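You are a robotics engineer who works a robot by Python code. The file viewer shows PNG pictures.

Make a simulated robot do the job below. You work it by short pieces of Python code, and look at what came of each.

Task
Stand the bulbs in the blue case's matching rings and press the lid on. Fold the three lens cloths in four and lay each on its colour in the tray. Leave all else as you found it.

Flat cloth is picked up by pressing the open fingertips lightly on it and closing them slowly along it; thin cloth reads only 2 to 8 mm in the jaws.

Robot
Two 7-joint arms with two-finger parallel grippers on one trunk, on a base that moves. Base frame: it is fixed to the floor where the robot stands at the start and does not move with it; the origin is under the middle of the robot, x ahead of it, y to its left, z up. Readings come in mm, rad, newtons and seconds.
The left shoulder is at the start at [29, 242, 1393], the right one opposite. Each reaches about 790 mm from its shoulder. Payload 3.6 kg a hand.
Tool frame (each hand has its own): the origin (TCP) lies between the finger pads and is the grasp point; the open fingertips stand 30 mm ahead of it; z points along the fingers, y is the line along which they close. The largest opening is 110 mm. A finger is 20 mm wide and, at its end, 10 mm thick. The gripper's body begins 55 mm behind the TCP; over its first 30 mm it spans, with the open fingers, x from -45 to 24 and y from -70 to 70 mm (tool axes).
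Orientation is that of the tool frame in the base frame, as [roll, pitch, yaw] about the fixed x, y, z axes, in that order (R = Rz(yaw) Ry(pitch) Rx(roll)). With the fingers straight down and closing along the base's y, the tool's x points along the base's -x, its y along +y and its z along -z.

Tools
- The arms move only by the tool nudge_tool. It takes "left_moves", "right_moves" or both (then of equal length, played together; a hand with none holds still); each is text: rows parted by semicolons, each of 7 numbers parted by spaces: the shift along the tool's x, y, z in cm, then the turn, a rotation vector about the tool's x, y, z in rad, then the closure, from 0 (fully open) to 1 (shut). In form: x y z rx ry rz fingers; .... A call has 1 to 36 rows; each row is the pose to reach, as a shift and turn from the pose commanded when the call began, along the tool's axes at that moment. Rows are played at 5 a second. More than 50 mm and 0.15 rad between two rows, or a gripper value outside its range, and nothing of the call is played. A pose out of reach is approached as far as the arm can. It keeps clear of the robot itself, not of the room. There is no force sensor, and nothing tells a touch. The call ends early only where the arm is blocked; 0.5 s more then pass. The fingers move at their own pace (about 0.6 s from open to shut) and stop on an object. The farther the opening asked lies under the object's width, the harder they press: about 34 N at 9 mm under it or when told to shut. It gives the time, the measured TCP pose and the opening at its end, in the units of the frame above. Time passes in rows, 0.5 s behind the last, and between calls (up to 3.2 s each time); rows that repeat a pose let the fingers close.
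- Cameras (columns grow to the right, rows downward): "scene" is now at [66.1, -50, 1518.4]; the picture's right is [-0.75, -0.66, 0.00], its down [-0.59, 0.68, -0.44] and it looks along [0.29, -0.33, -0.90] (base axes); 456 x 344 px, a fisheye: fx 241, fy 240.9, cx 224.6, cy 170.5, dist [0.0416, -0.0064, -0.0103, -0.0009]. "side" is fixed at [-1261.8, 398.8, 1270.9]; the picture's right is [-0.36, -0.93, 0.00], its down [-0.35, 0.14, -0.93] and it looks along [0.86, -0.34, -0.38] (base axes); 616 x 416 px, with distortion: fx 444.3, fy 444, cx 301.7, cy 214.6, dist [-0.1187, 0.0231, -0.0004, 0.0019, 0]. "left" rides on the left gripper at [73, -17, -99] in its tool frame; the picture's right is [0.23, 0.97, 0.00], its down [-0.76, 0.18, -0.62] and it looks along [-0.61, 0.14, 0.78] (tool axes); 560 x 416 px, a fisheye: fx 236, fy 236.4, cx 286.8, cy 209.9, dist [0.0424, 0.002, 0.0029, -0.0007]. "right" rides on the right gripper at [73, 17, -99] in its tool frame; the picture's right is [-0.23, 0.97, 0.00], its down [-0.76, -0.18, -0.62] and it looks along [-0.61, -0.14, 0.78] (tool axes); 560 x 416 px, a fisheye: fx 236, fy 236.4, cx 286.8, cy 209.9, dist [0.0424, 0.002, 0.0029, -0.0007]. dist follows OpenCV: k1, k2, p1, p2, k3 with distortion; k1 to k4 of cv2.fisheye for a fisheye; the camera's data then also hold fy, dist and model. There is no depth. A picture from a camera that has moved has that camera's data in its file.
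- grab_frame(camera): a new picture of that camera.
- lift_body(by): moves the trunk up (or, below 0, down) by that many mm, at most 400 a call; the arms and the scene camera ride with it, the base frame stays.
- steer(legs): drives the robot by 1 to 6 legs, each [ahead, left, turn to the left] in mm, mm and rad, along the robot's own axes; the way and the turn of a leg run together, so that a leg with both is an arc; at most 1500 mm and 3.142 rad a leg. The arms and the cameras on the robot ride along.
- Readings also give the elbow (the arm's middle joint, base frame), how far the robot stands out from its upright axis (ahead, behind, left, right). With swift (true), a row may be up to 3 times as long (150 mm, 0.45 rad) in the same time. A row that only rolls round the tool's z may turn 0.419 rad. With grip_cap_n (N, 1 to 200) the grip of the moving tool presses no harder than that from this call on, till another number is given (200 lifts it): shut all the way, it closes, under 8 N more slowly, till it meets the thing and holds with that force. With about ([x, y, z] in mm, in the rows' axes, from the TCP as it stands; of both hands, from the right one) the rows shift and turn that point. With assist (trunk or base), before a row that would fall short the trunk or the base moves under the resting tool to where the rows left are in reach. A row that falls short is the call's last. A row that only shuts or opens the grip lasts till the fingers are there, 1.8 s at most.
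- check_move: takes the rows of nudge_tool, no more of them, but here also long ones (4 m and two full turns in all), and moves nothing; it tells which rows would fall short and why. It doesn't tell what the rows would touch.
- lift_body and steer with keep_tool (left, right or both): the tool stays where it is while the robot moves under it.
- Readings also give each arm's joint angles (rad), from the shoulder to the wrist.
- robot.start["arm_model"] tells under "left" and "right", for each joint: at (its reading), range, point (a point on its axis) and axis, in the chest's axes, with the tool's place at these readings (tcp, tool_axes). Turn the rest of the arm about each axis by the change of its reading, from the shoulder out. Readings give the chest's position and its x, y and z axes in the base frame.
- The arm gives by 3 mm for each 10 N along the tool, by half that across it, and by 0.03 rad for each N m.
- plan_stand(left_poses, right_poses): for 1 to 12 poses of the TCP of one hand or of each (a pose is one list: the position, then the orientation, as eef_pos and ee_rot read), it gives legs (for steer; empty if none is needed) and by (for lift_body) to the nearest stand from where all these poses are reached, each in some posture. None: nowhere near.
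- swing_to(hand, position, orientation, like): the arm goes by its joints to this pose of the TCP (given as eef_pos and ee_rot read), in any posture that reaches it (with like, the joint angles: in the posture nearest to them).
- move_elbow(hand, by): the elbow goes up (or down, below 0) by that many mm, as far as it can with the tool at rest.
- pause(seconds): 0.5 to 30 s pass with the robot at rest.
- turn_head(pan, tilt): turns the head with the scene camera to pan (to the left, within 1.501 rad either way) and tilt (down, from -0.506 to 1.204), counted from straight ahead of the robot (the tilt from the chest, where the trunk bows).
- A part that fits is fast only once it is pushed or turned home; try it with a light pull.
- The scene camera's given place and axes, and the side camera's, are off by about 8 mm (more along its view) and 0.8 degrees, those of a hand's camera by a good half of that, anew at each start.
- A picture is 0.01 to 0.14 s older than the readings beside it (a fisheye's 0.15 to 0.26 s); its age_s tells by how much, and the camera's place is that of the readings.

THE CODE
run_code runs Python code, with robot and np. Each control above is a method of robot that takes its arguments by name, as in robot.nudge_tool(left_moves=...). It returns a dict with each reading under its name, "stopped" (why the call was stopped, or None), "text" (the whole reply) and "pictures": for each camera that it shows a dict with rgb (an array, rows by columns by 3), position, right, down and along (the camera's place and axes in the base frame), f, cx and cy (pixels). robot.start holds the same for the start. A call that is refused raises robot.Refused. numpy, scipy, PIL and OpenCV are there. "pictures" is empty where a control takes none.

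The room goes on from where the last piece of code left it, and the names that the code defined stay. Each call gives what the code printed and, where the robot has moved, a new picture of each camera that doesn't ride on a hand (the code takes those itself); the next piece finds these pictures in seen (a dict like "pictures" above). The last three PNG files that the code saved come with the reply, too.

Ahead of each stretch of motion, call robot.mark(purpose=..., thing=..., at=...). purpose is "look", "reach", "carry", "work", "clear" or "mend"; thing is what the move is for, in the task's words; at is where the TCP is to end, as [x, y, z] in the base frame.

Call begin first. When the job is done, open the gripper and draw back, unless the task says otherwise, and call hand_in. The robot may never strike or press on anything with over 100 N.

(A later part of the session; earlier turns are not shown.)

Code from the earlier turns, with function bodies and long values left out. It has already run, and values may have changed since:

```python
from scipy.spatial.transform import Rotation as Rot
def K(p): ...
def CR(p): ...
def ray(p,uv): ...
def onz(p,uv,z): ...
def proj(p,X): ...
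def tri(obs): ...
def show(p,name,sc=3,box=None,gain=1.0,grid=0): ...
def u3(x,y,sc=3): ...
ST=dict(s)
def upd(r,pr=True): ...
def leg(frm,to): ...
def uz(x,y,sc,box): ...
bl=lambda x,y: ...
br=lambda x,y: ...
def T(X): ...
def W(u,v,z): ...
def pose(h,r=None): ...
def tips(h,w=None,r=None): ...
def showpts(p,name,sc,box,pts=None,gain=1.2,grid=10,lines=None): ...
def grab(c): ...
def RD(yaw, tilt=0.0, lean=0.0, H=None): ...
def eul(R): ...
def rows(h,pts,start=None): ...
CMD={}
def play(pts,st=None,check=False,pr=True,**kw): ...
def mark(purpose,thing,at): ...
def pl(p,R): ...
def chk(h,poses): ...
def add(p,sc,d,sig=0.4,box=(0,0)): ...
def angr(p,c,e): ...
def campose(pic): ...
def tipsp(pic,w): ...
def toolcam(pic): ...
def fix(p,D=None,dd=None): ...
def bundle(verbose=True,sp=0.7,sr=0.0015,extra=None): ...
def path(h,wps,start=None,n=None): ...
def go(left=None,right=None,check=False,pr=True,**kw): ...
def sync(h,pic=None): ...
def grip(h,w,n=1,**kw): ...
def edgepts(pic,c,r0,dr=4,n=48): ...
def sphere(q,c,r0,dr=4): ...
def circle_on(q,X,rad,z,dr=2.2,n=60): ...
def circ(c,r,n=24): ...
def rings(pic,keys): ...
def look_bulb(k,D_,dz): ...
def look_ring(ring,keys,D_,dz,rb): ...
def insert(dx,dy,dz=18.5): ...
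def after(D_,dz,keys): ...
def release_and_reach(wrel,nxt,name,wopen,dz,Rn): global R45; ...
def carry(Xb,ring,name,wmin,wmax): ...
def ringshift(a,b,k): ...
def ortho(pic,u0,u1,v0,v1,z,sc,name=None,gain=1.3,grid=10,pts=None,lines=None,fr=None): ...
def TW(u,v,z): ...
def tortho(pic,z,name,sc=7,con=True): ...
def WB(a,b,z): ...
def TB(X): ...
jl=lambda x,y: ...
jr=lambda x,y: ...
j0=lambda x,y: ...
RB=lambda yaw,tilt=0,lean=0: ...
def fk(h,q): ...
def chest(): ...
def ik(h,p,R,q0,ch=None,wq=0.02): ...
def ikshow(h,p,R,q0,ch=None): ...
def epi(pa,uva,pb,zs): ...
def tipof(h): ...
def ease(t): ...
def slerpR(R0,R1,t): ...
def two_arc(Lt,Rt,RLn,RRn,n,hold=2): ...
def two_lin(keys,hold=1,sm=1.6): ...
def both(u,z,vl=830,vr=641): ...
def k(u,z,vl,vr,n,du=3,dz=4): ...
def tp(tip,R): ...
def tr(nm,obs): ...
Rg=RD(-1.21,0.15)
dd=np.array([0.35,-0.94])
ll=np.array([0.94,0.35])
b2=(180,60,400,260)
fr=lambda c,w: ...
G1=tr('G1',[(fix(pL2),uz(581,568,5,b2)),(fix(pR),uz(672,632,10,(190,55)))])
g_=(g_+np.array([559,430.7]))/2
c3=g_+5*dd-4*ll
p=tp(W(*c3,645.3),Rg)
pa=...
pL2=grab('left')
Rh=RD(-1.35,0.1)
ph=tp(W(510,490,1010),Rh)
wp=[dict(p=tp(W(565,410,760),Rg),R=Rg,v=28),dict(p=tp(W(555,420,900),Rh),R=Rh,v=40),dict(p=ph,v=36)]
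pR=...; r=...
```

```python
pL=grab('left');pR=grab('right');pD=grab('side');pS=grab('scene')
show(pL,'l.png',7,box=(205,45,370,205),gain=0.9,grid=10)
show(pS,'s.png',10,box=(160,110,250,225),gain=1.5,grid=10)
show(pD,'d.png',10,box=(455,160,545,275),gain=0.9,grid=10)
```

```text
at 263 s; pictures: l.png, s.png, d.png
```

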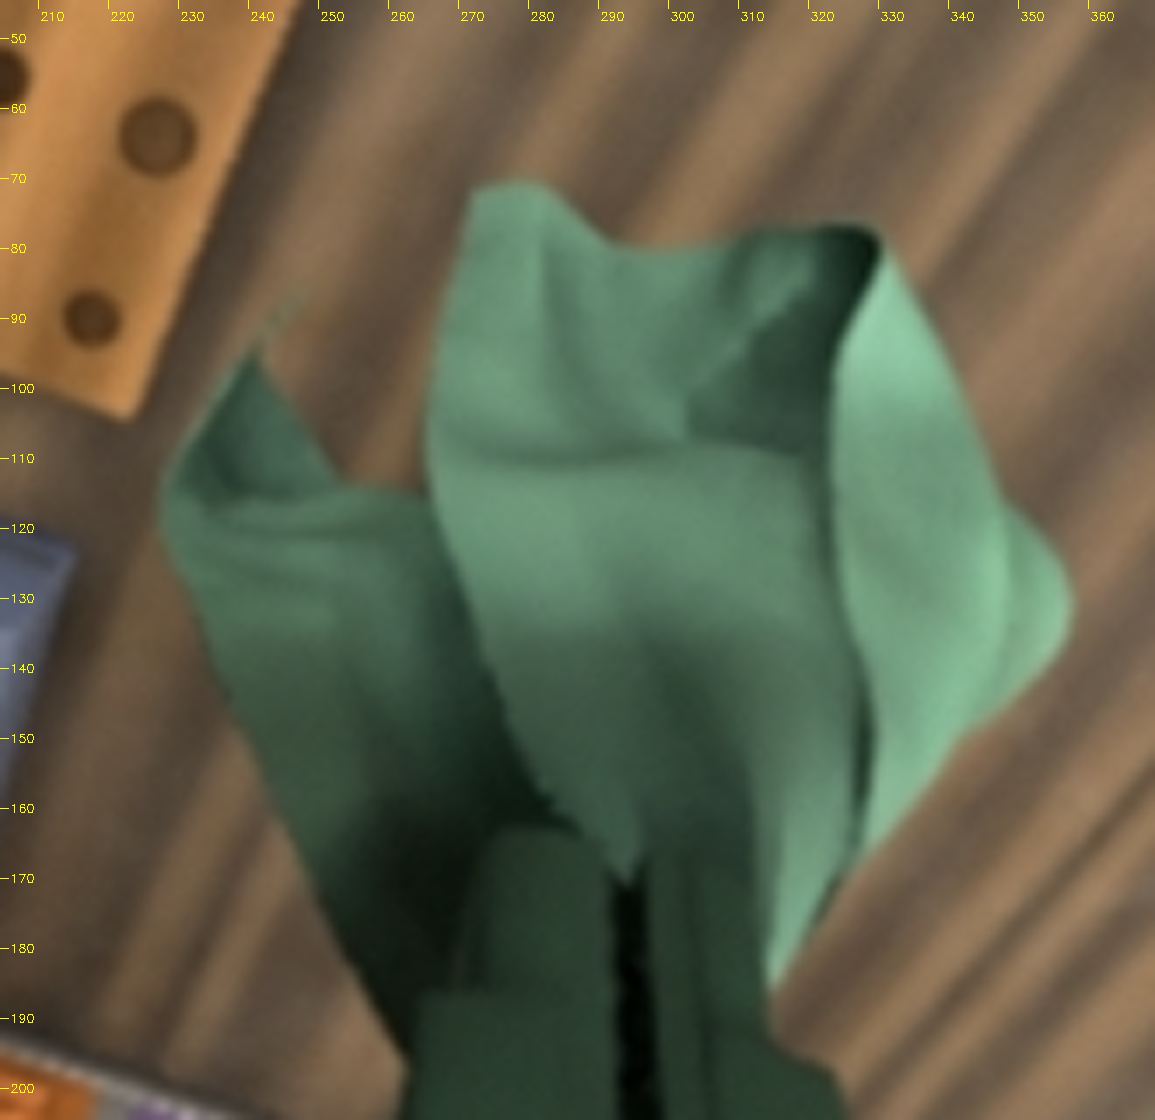

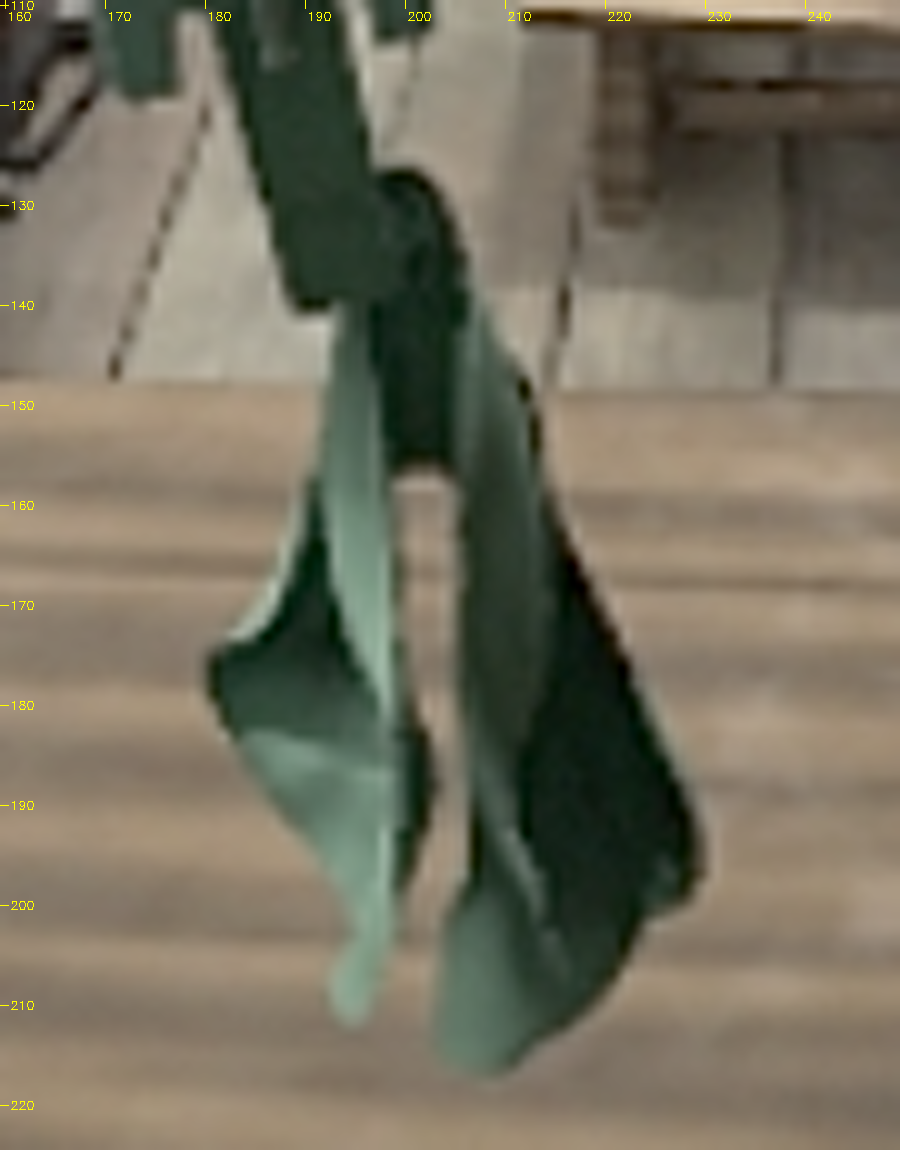

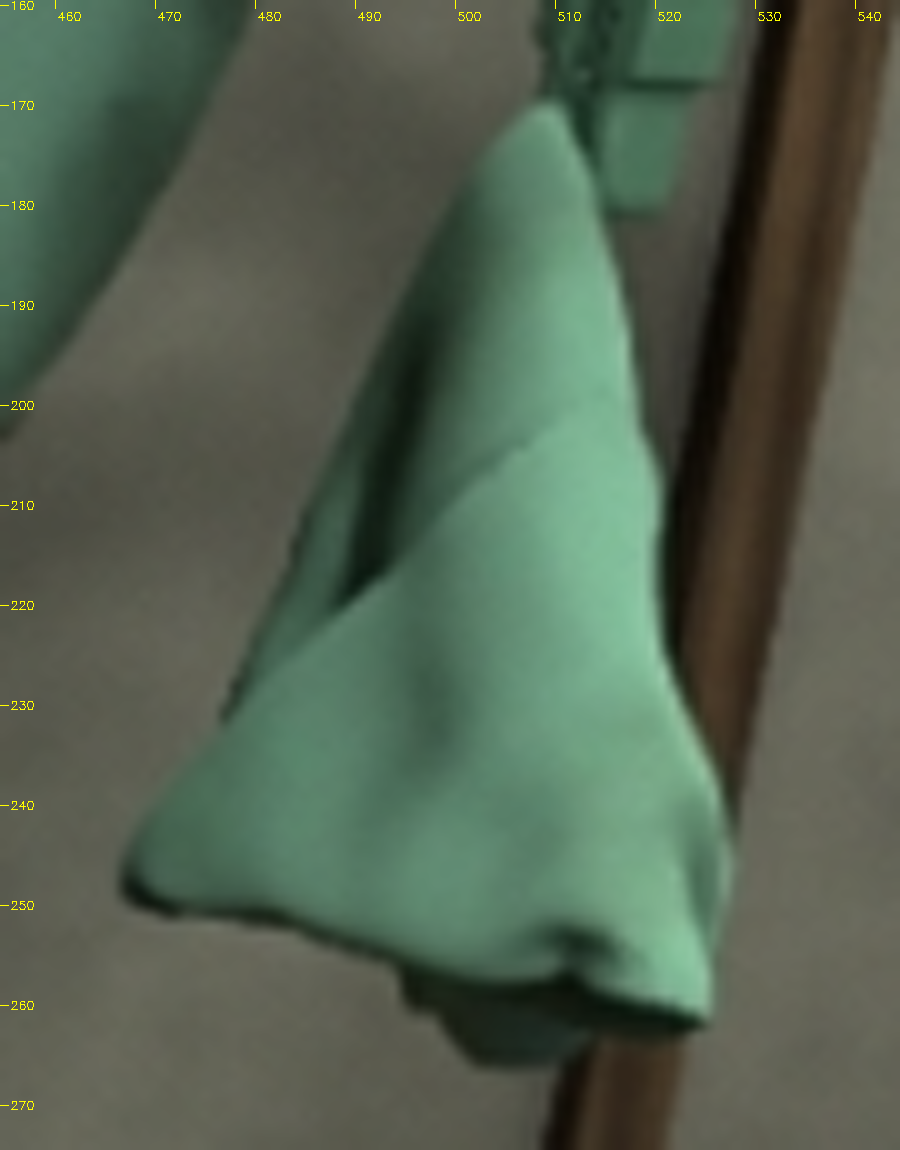

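```python
bL=(205,45,370,205);bS=(160,110,250,225);bD=(455,160,545,275)
A_=tr('left lobe tip',[(fix(pL),uz(515,182,7,bL)),(fix(pS),uz(350,1022,10,bS))])
B_=tr('right lobe bottom',[(fix(pL),uz(250,350,7,bL)),(fix(pS),uz(478,1075,10,bS))])
B_=tr('right lobe elbow',[(fix(pL),uz(160,500,7,bL)),(fix(pS),uz(450,915,10,bS))])
C_=tr('fold left end',[(fix(pL),uz(880,240,7,bL)),(fix(pS),uz(207,665,10,bS)),(fix(pD),uz(710,1020,10,bD))])
C_=tr('fold left end b',[(fix(pL),uz(880,240,7,bL)),(fix(pS),uz(207,665,10,bS))])
D_=tr('fold right end',[(fix(pS),uz(700,880,10,bS)),(fix(pD),uz(122,885,10,bD))])
E_=tr('stuck corner',[(fix(pL),uz(850,865,7,bL)),(fix(pD),uz(615,395,10,bD))])
F_=tr('bulge',[(fix(pL),uz(1074,605,7,bL)),(fix(pD),uz(565,940,10,bD))])
print(T(tipof('left')))
show(pR,'r.png',8,box=(240,180,340,265),gain=1.3,grid=10)
```

```text
left lobe tip [481.018 503.997 799.978] [1.3 1.3]
right lobe bottom [448.027 467.049 835.897] [2.2 2.2]
right lobe elbow [447.66  466.811 902.55 ] [5. 5.]
fold left end [545.682 534.423 843.168] [8.  9.7 5.4]
fold left end b [532.54  534.742 871.091] [1.8 1.8]
fold right end [491.728 421.039 846.709] [1.2 1.2]
stuck corner [539.838 489.248 976.741] [1.1 1.1]
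bulge [583.962 488.882 874.863] [13.3 13.3]
[ 510.  490. 1010.]
at 263 s; pictures: r.png
```

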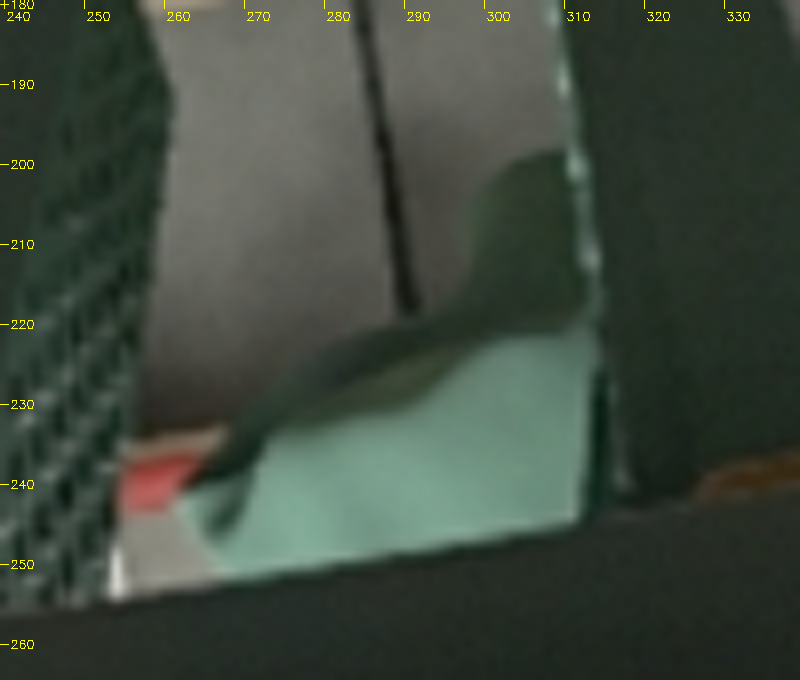

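```python
Rq=RD(1.57,1.25); pq=tp(W(492,372,872),Rq)
mark('reach','green lens cloth, caught fold',tp(W(492,438,855),Rq))
r=go(right=[dict(p=pq,R=Rq,w=40,v=36)],check=True)
if 'every row' in r['text']:
    r=go(right=[dict(p=pq,R=Rq,w=40,v=36)])
    pL=grab('left');pR=grab('right');pD=grab('side');pS=grab('scene')
    show(pR,'r.png',5,box=(170,80,400,280),gain=1.3,grid=10);show(pD,'d.png',8,box=(420,160,545,285),gain=1.0,grid=10);show(pS,'s.png',8,box=(160,110,290,230),gain=1.5,grid=10)
```

```text
6 rows: every row is in reach
t 264.4 right at [493.106 344.93  882.6  ] err [1.128 1.399 1.14 ] roterr [-0.038 -0.001  0.17 ] w 39.9 stop None
at 264 s; pictures: scene, side, r.png, d.png, s.png
```

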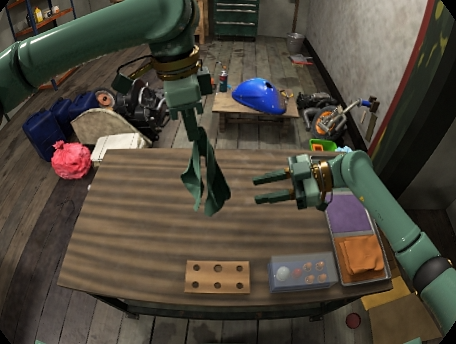

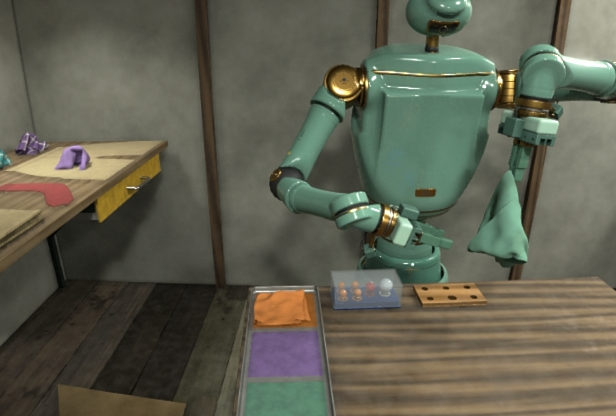

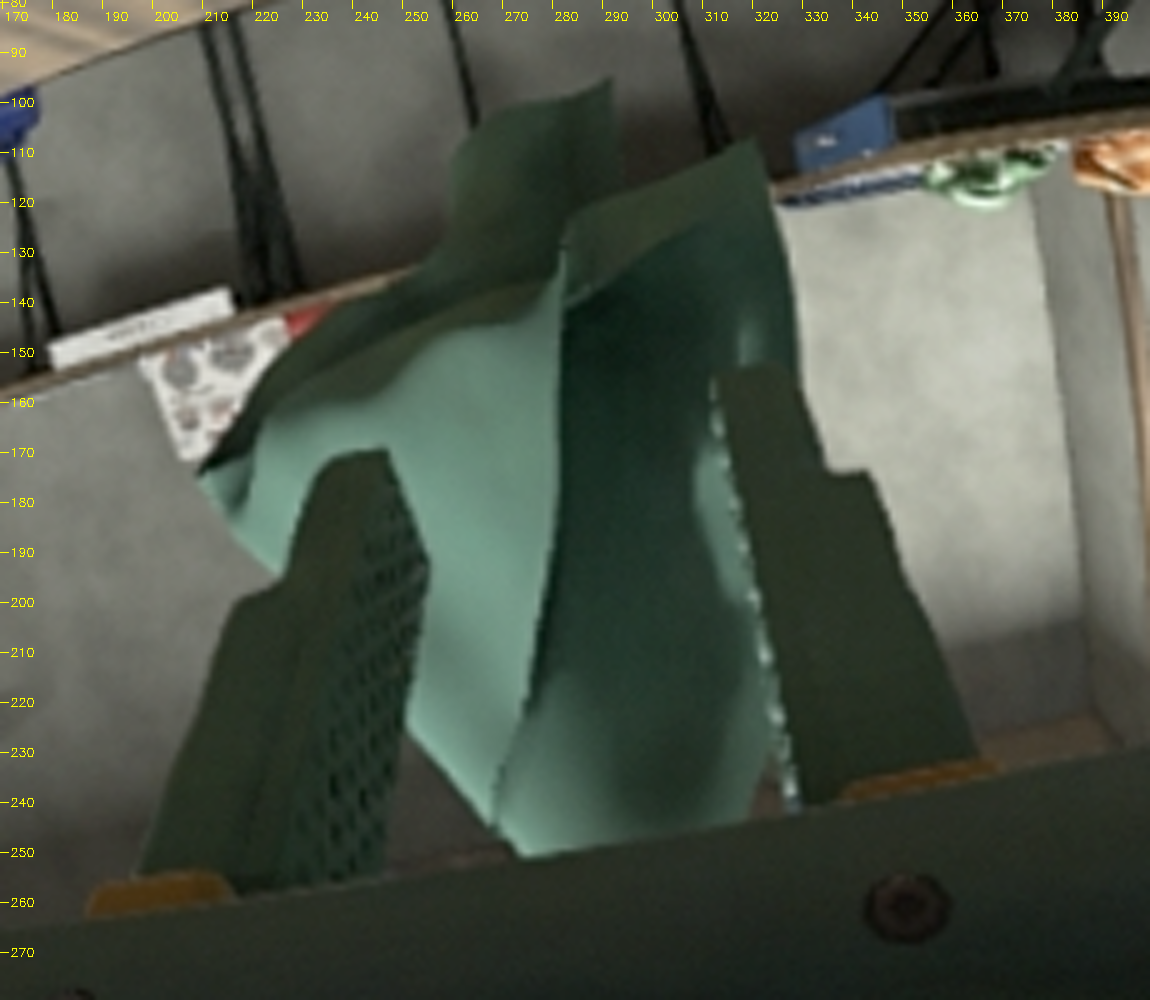

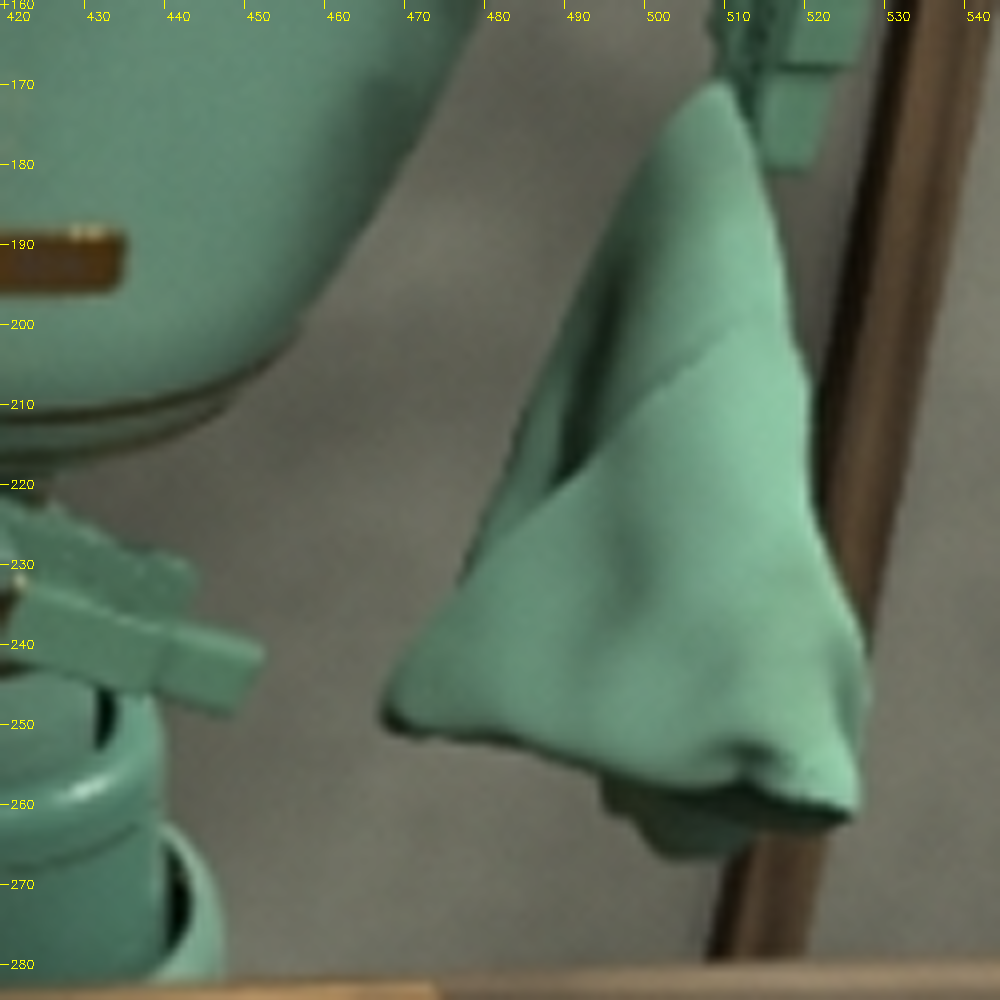

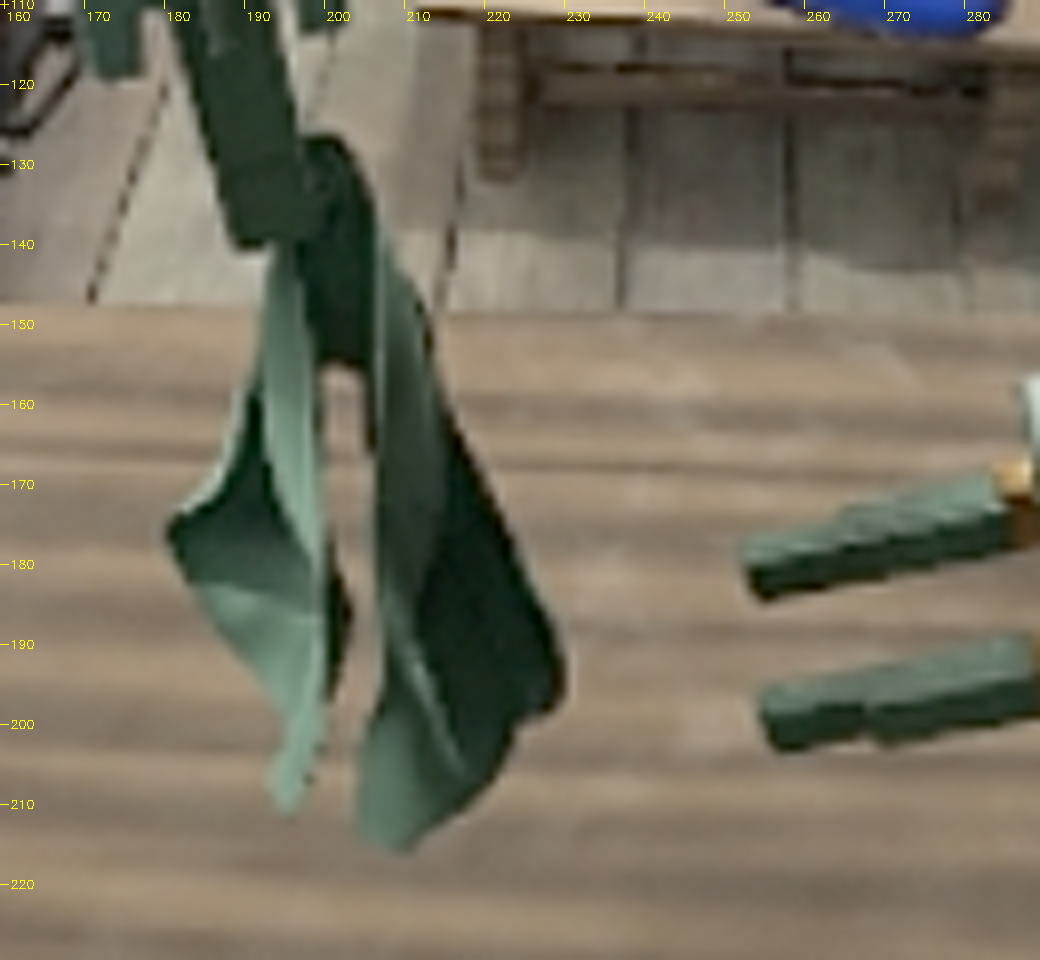

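```python
bR=(170,80);bD=(420,160);bS=(160,110)
P_=tr('P',[(fix(pR),uz(565,255,5,bR)),(fix(pD),uz(384,712,8,bD)),(fix(pS),uz(563,675,8,bS))])
P_=tr('P rs',[(fix(pR),uz(565,255,5,bR)),(fix(pS),uz(563,675,8,bS))])
def edge_pts(pa,ua,pb,ub):
    # points of a polyline in picture a, matched on a polyline in picture b
    ub=np.array(ub,float); dense=np.concatenate([np.linspace(ub[i],ub[i+1],40) for i in range(len(ub)-1)]); out=[]
    for q in ua:
        res=[tri([(pa,q),(pb,x)]) for x in dense]; i=int(np.argmin([e[0] for _,e in res])); out.append(res[i][0]); print(T(res[i][0]),round(res[i][1][0],1))
    return out
ed=edge_pts(fix(pR),[uz(*q,5,bR) for q in [(560,350),(560,450),(552,560),(530,690),(497,820)]],fix(pD),[uz(*q,8,bD) for q in [(384,705),(410,650),(460,580),(500,530),(580,470),(660,390),(750,315)]])
tr('G2 ',[(fix(pR),uz(752,140,5,bR)),(fix(pS),uz(400,850,8,bS))])
tr('G3 ',[(fix(pR),uz(610,78,5,bR)),(fix(pS),uz(290,815,8,bS))]);
```

```text
P [495.226 420.844 848.161] [4.6 1.7 4.4]
P rs [494.433 419.39  848.758] [4.3 4.3]
[495.939 425.583 861.594] 0.1
[500.514 430.722 879.321] 0.0
[507.694 437.477 900.444] 0.0
[521.963 455.962 932.287] 0.0
[541.411 472.196 969.627] 0.0
G2  [453.539 464.458 831.424] [1. 1.]
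G3  [478.596 498.821 809.091] [1.2 1.2]
at 264 s; pictures: none, as the robot has not moved
```

```python
Rq=RD(1.3,1.25); t1=W(503,445,868); p1=tp(t1,Rq)
pa=path('right',[dict(p=tp(W(494,412,876),Rq),R=Rq,w=40,v=22),dict(p=p1,v=18)],CMD['right'])+[(p1+np.array([0,0,e]),Rq,w) for e,w in ((0.1,26),(0.2,10),(0.3,0),(0.4,0),(0.5,0))]
r=play({'right':pa},{'right':CMD['right']},grip_cap_n=30)
pR=grab('right');pD=grab('side');pS=grab('scene')
show(pR,'r.png',5,box=(170,60,400,280),gain=1.3,grid=10);show(pD,'d.png',8,box=(420,160,545,285),gain=1.0,grid=10);show(pS,'s.png',8,box=(160,110,290,230),gain=1.5,grid=10)
```

```text
t 272.6 right at [496.354 418.564 878.9  ] err [0.97  0.996 0.94 ] roterr [-0.147  0.343  0.137] w 1.7 stop None
at 273 s; pictures: scene, side, r.png, d.png, s.png
```

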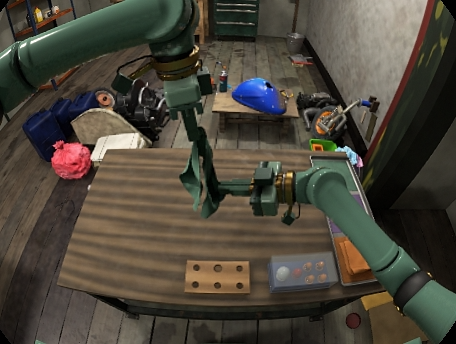

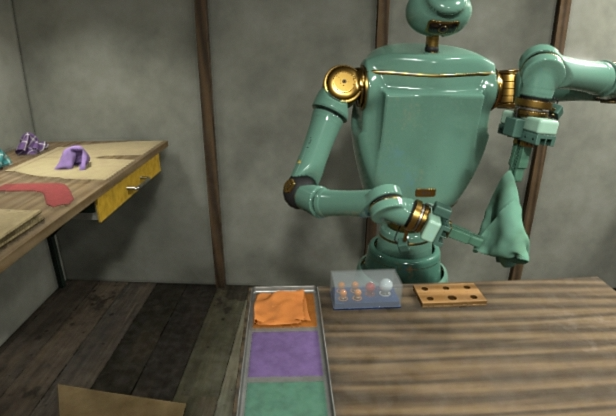

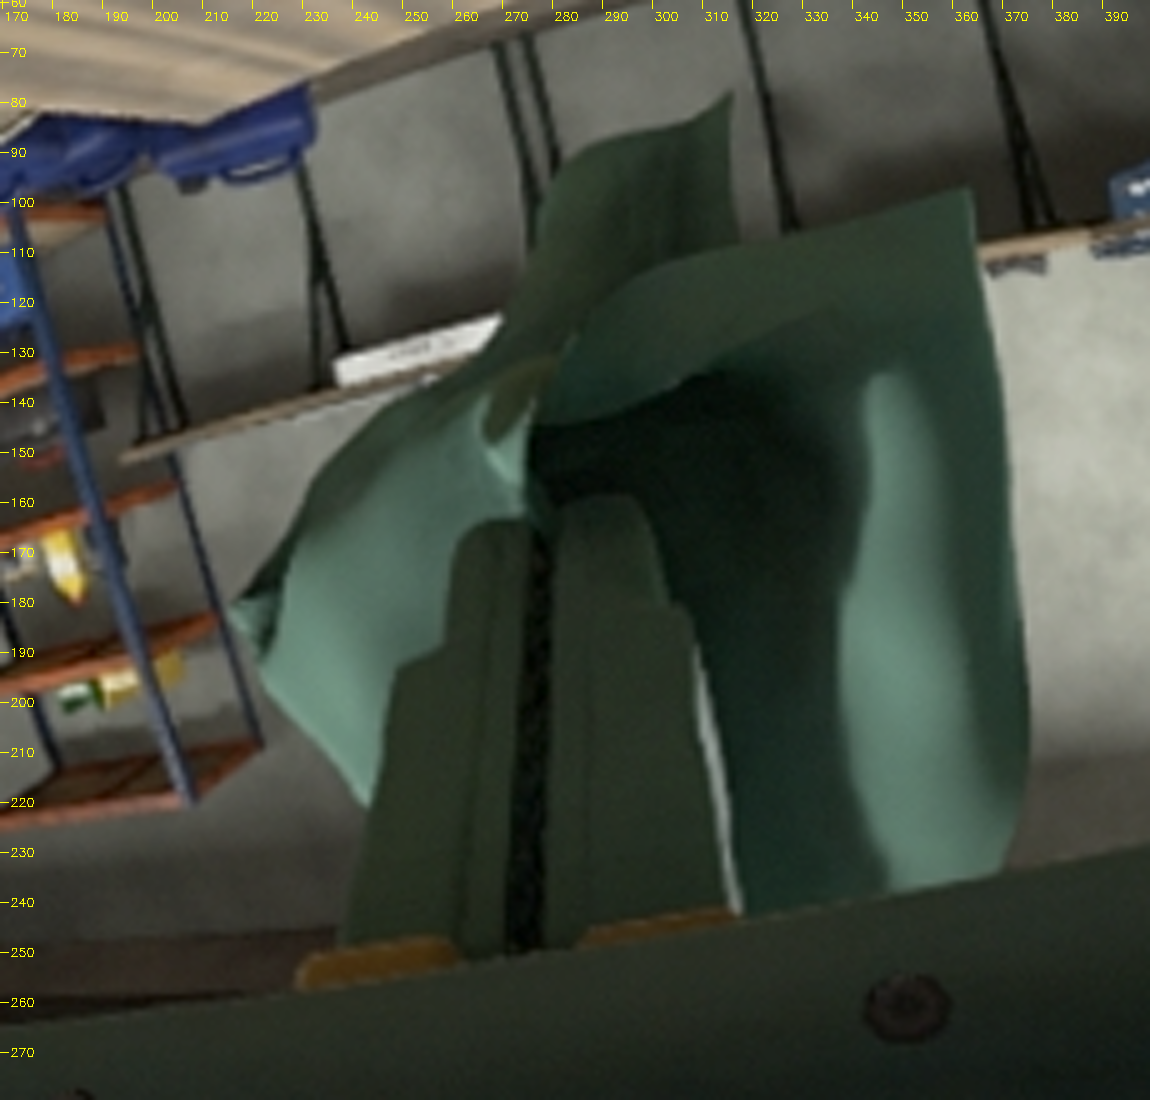

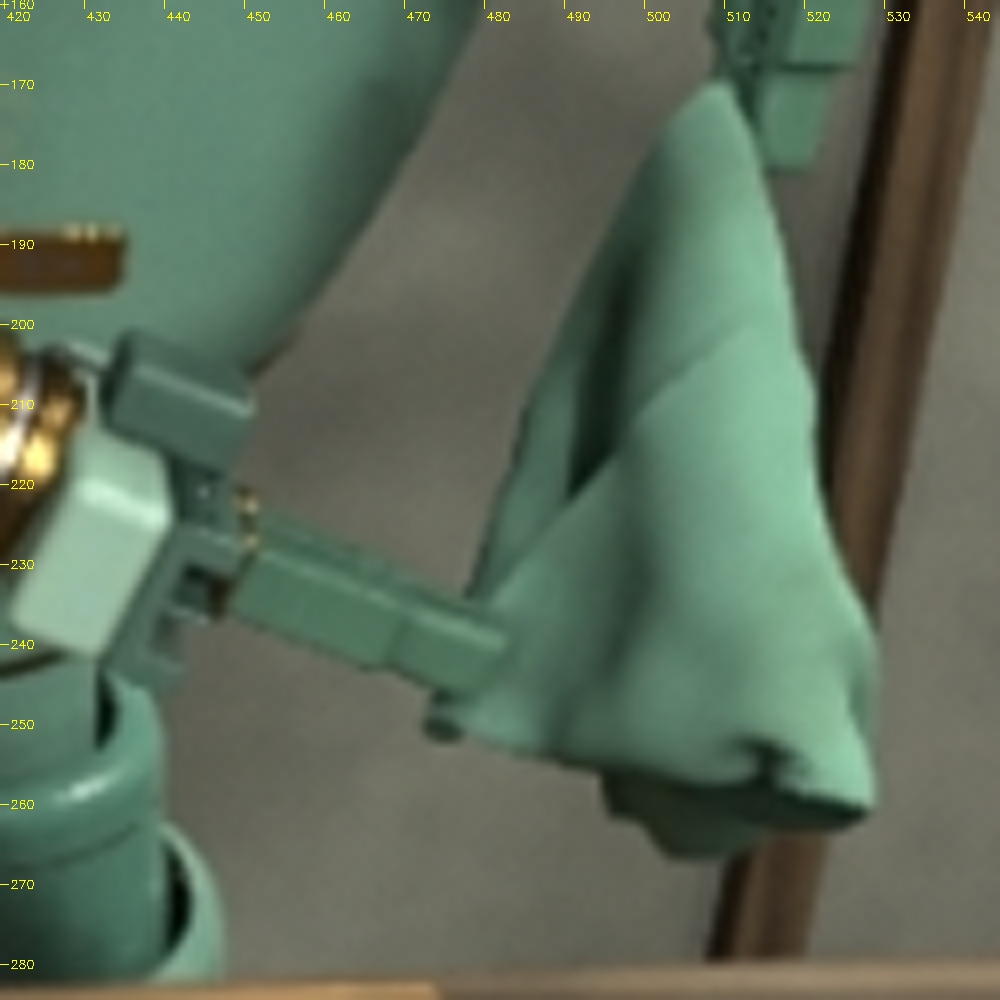

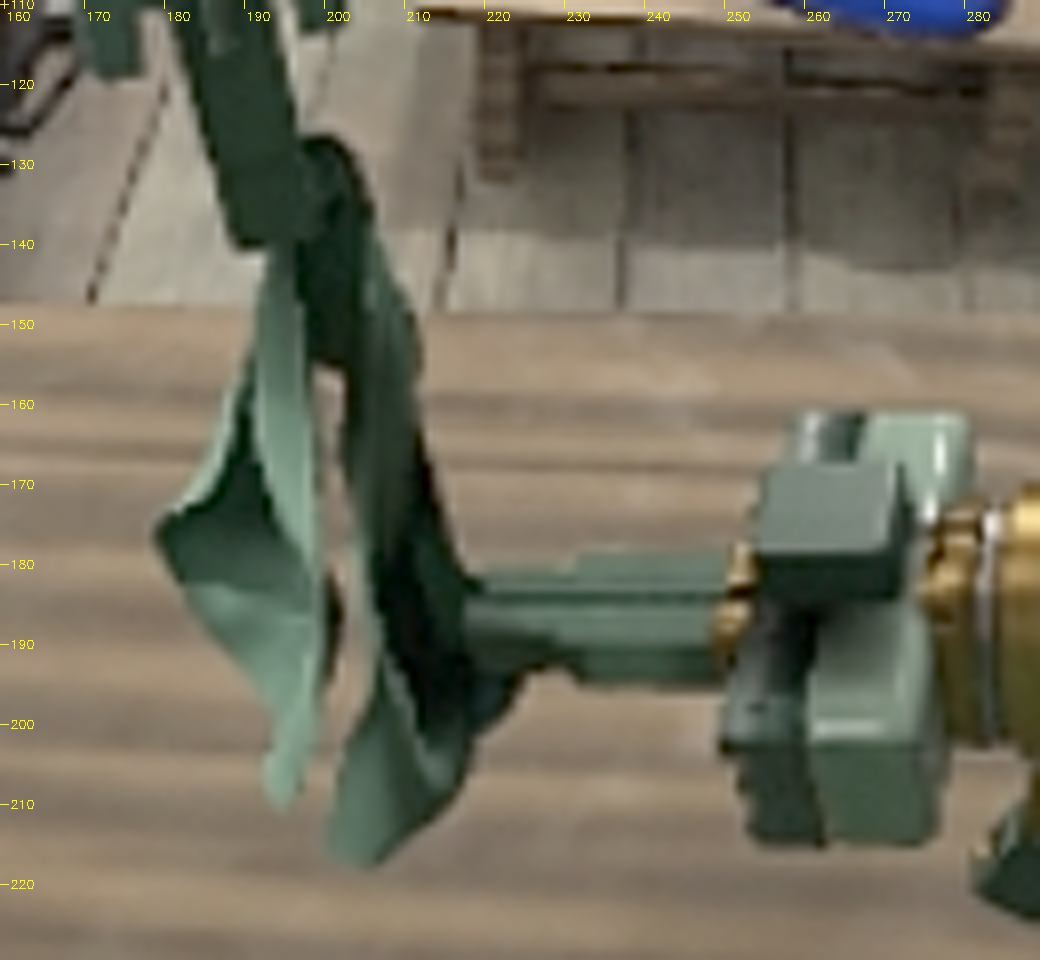

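```python
t2=W(520,405,832); p2=tp(t2,Rq)
mark('mend','green lens cloth, free the caught corner',p2)
r=go(right=[dict(p=p2,R=Rq,v=10)])
print(r['left_grip_width'],T(pose('left')[0]-CMD['left'][0]))
pR=grab('right');pD=grab('side');pS=grab('scene');pL=grab('left')
show(pL,'l.png',5,box=(180,40,400,230),gain=1.0,grid=10);show(pD,'d.png',6,box=(410,160,550,330),gain=1.0,grid=10);show(pS,'s.png',7,box=(160,110,290,250),gain=1.5,grid=10)
```

```text
t 274.5 right at [514.567 379.756 842.1  ] err [2.183 2.188 0.64 ] roterr [-0.101  0.113  0.207] w 1.7 stop None
1.8 [0.871 1.921 0.65 ]
at 275 s; pictures: scene, side, l.png, d.png, s.png
```

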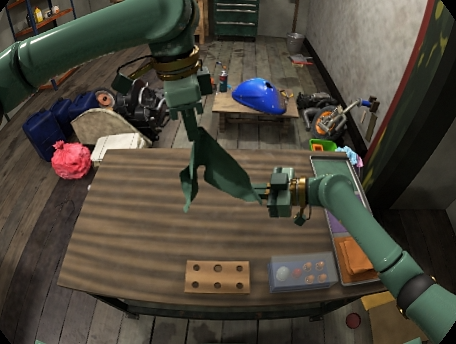

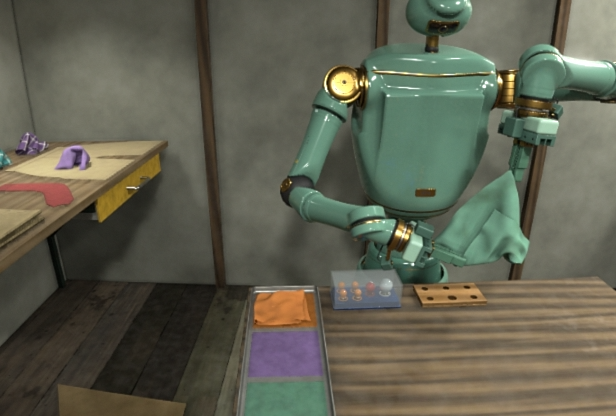

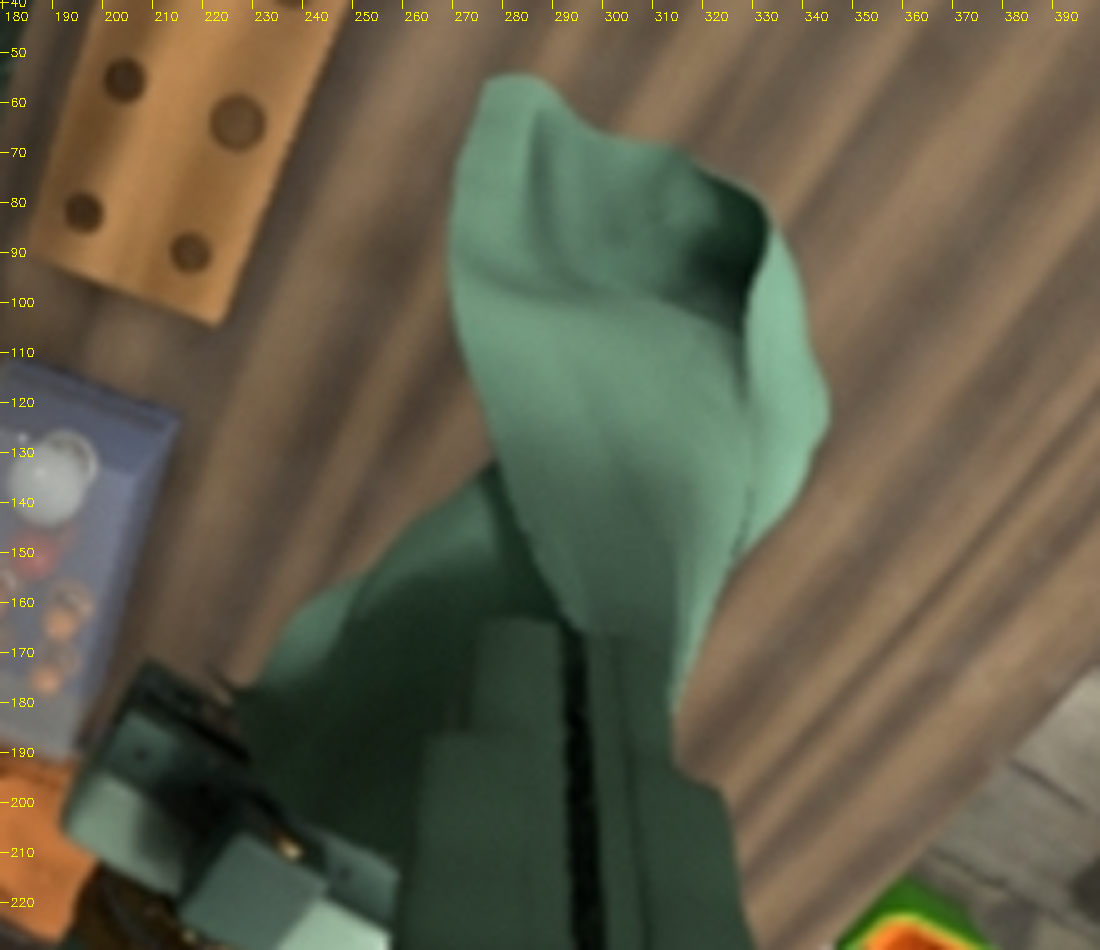

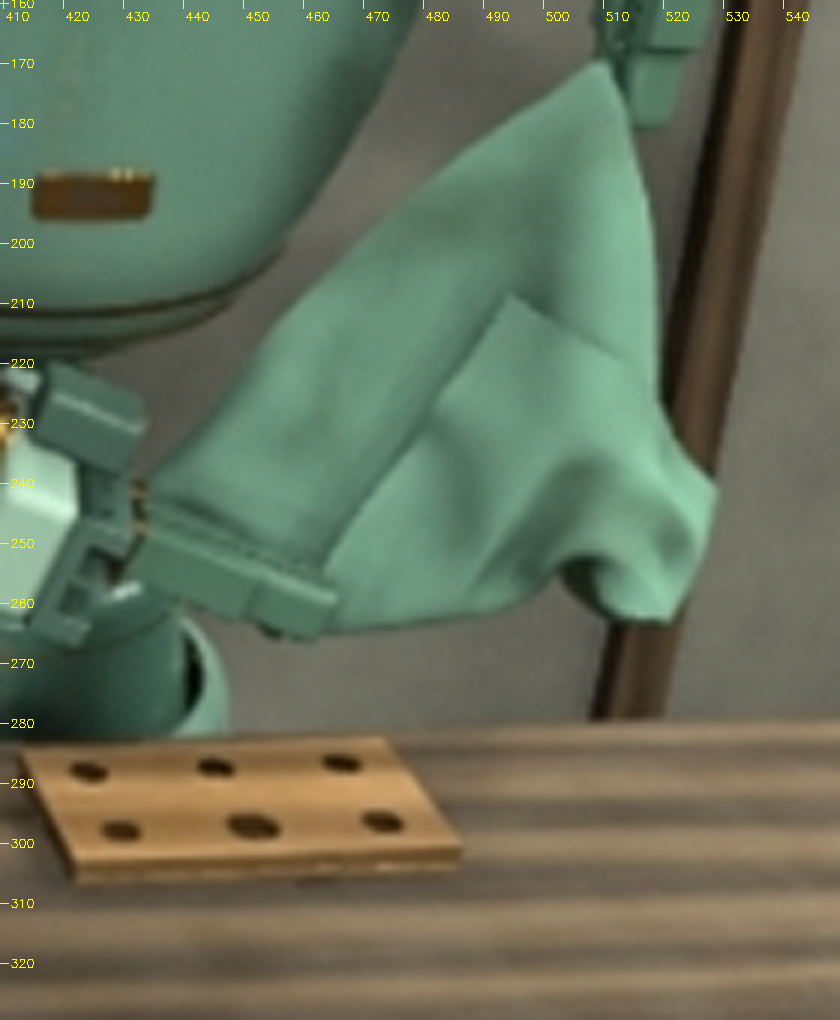

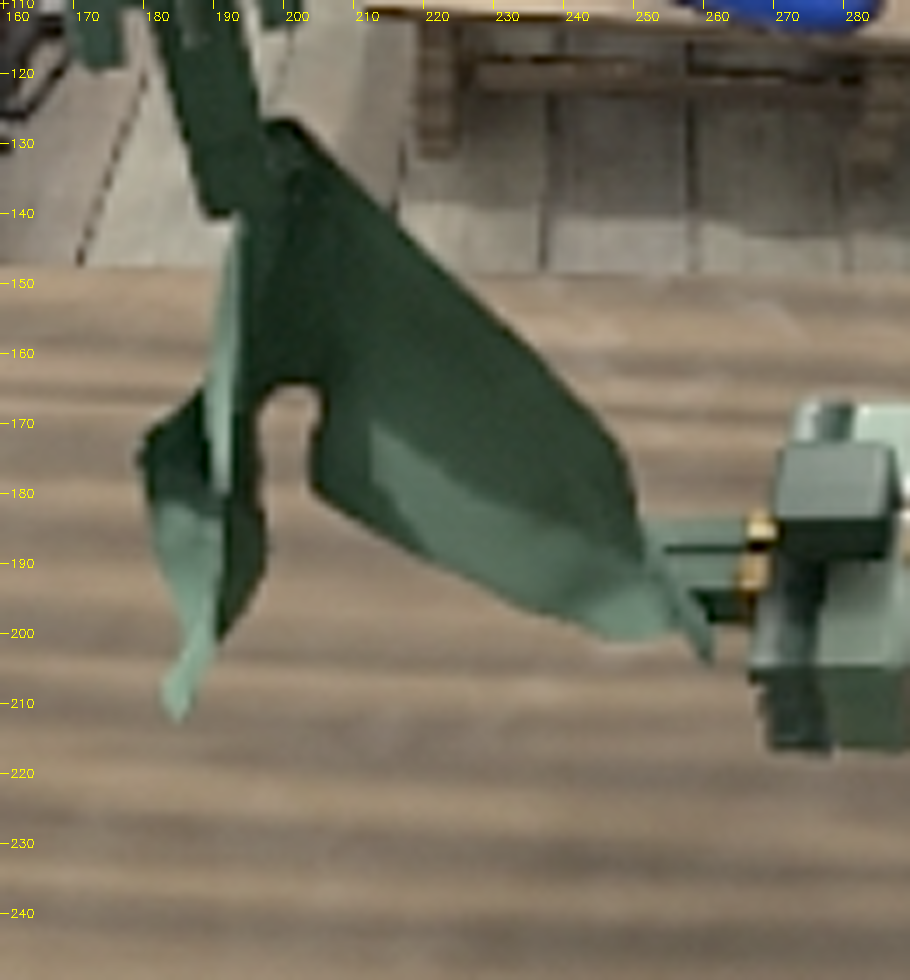

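```python
print(ST['right_joint angles'])
R3=Rq@Rot.from_rotvec([0,0,1.35]).as_matrix(); t3=W(560,402,842); p3=tp(t3,R3)
print('tool -x (flap up dir) before/after',T(-Rq[:,0])-T(np.zeros(3)),T(-R3[:,0])-T(np.zeros(3)))
r=go(right=[dict(p=p3,R=R3,om=0.14)],check=True)
ikshow('right',p3,R3,ST['right_joint angles'])
```

```text
[0.567, 0.471, -0.599, 1.634, 1.873, -0.998, -0.817]
tool -x (flap up dir) before/after [0.084 0.304 0.949] [ 0.959 -0.194  0.208]
12 rows: every row is in reach
right [552.384 374.568 851.46 ] [ 0.78  0.54 -0.82  1.48  2.07 -0.87  0.4 ] 0.0 0.0 elbow [258.  50. 928.]
at 276 s; pictures: scene, side
```

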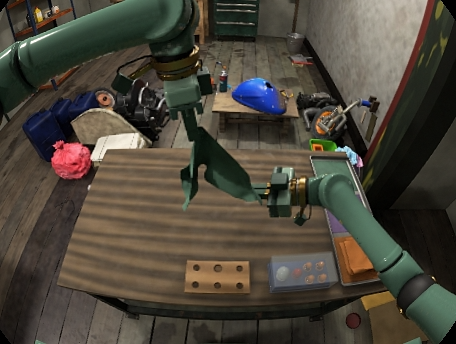

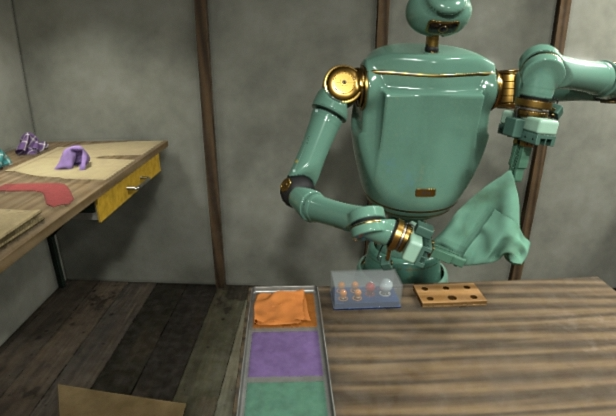

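```python
r=go(right=[dict(p=p3,R=R3,om=0.22)],swift=True)
pR=grab('right');pD=grab('side');pS=grab('scene');pL=grab('left')
show(pR,'r.png',3,box=(120,20,480,280),gain=1.3,grid=20);show(pD,'d.png',6,box=(410,160,550,330),gain=1.0,grid=10);show(pS,'s.png',7,box=(160,110,290,250),gain=1.5,grid=10)
```

```text
t 278.0 right at [553.33  374.726 852.4  ] err [0.945 0.158 0.94 ] roterr [ 0.174 -0.045 -0.084] w 1.6 stop None
at 278 s; pictures: scene, side, r.png, d.png, s.png
```

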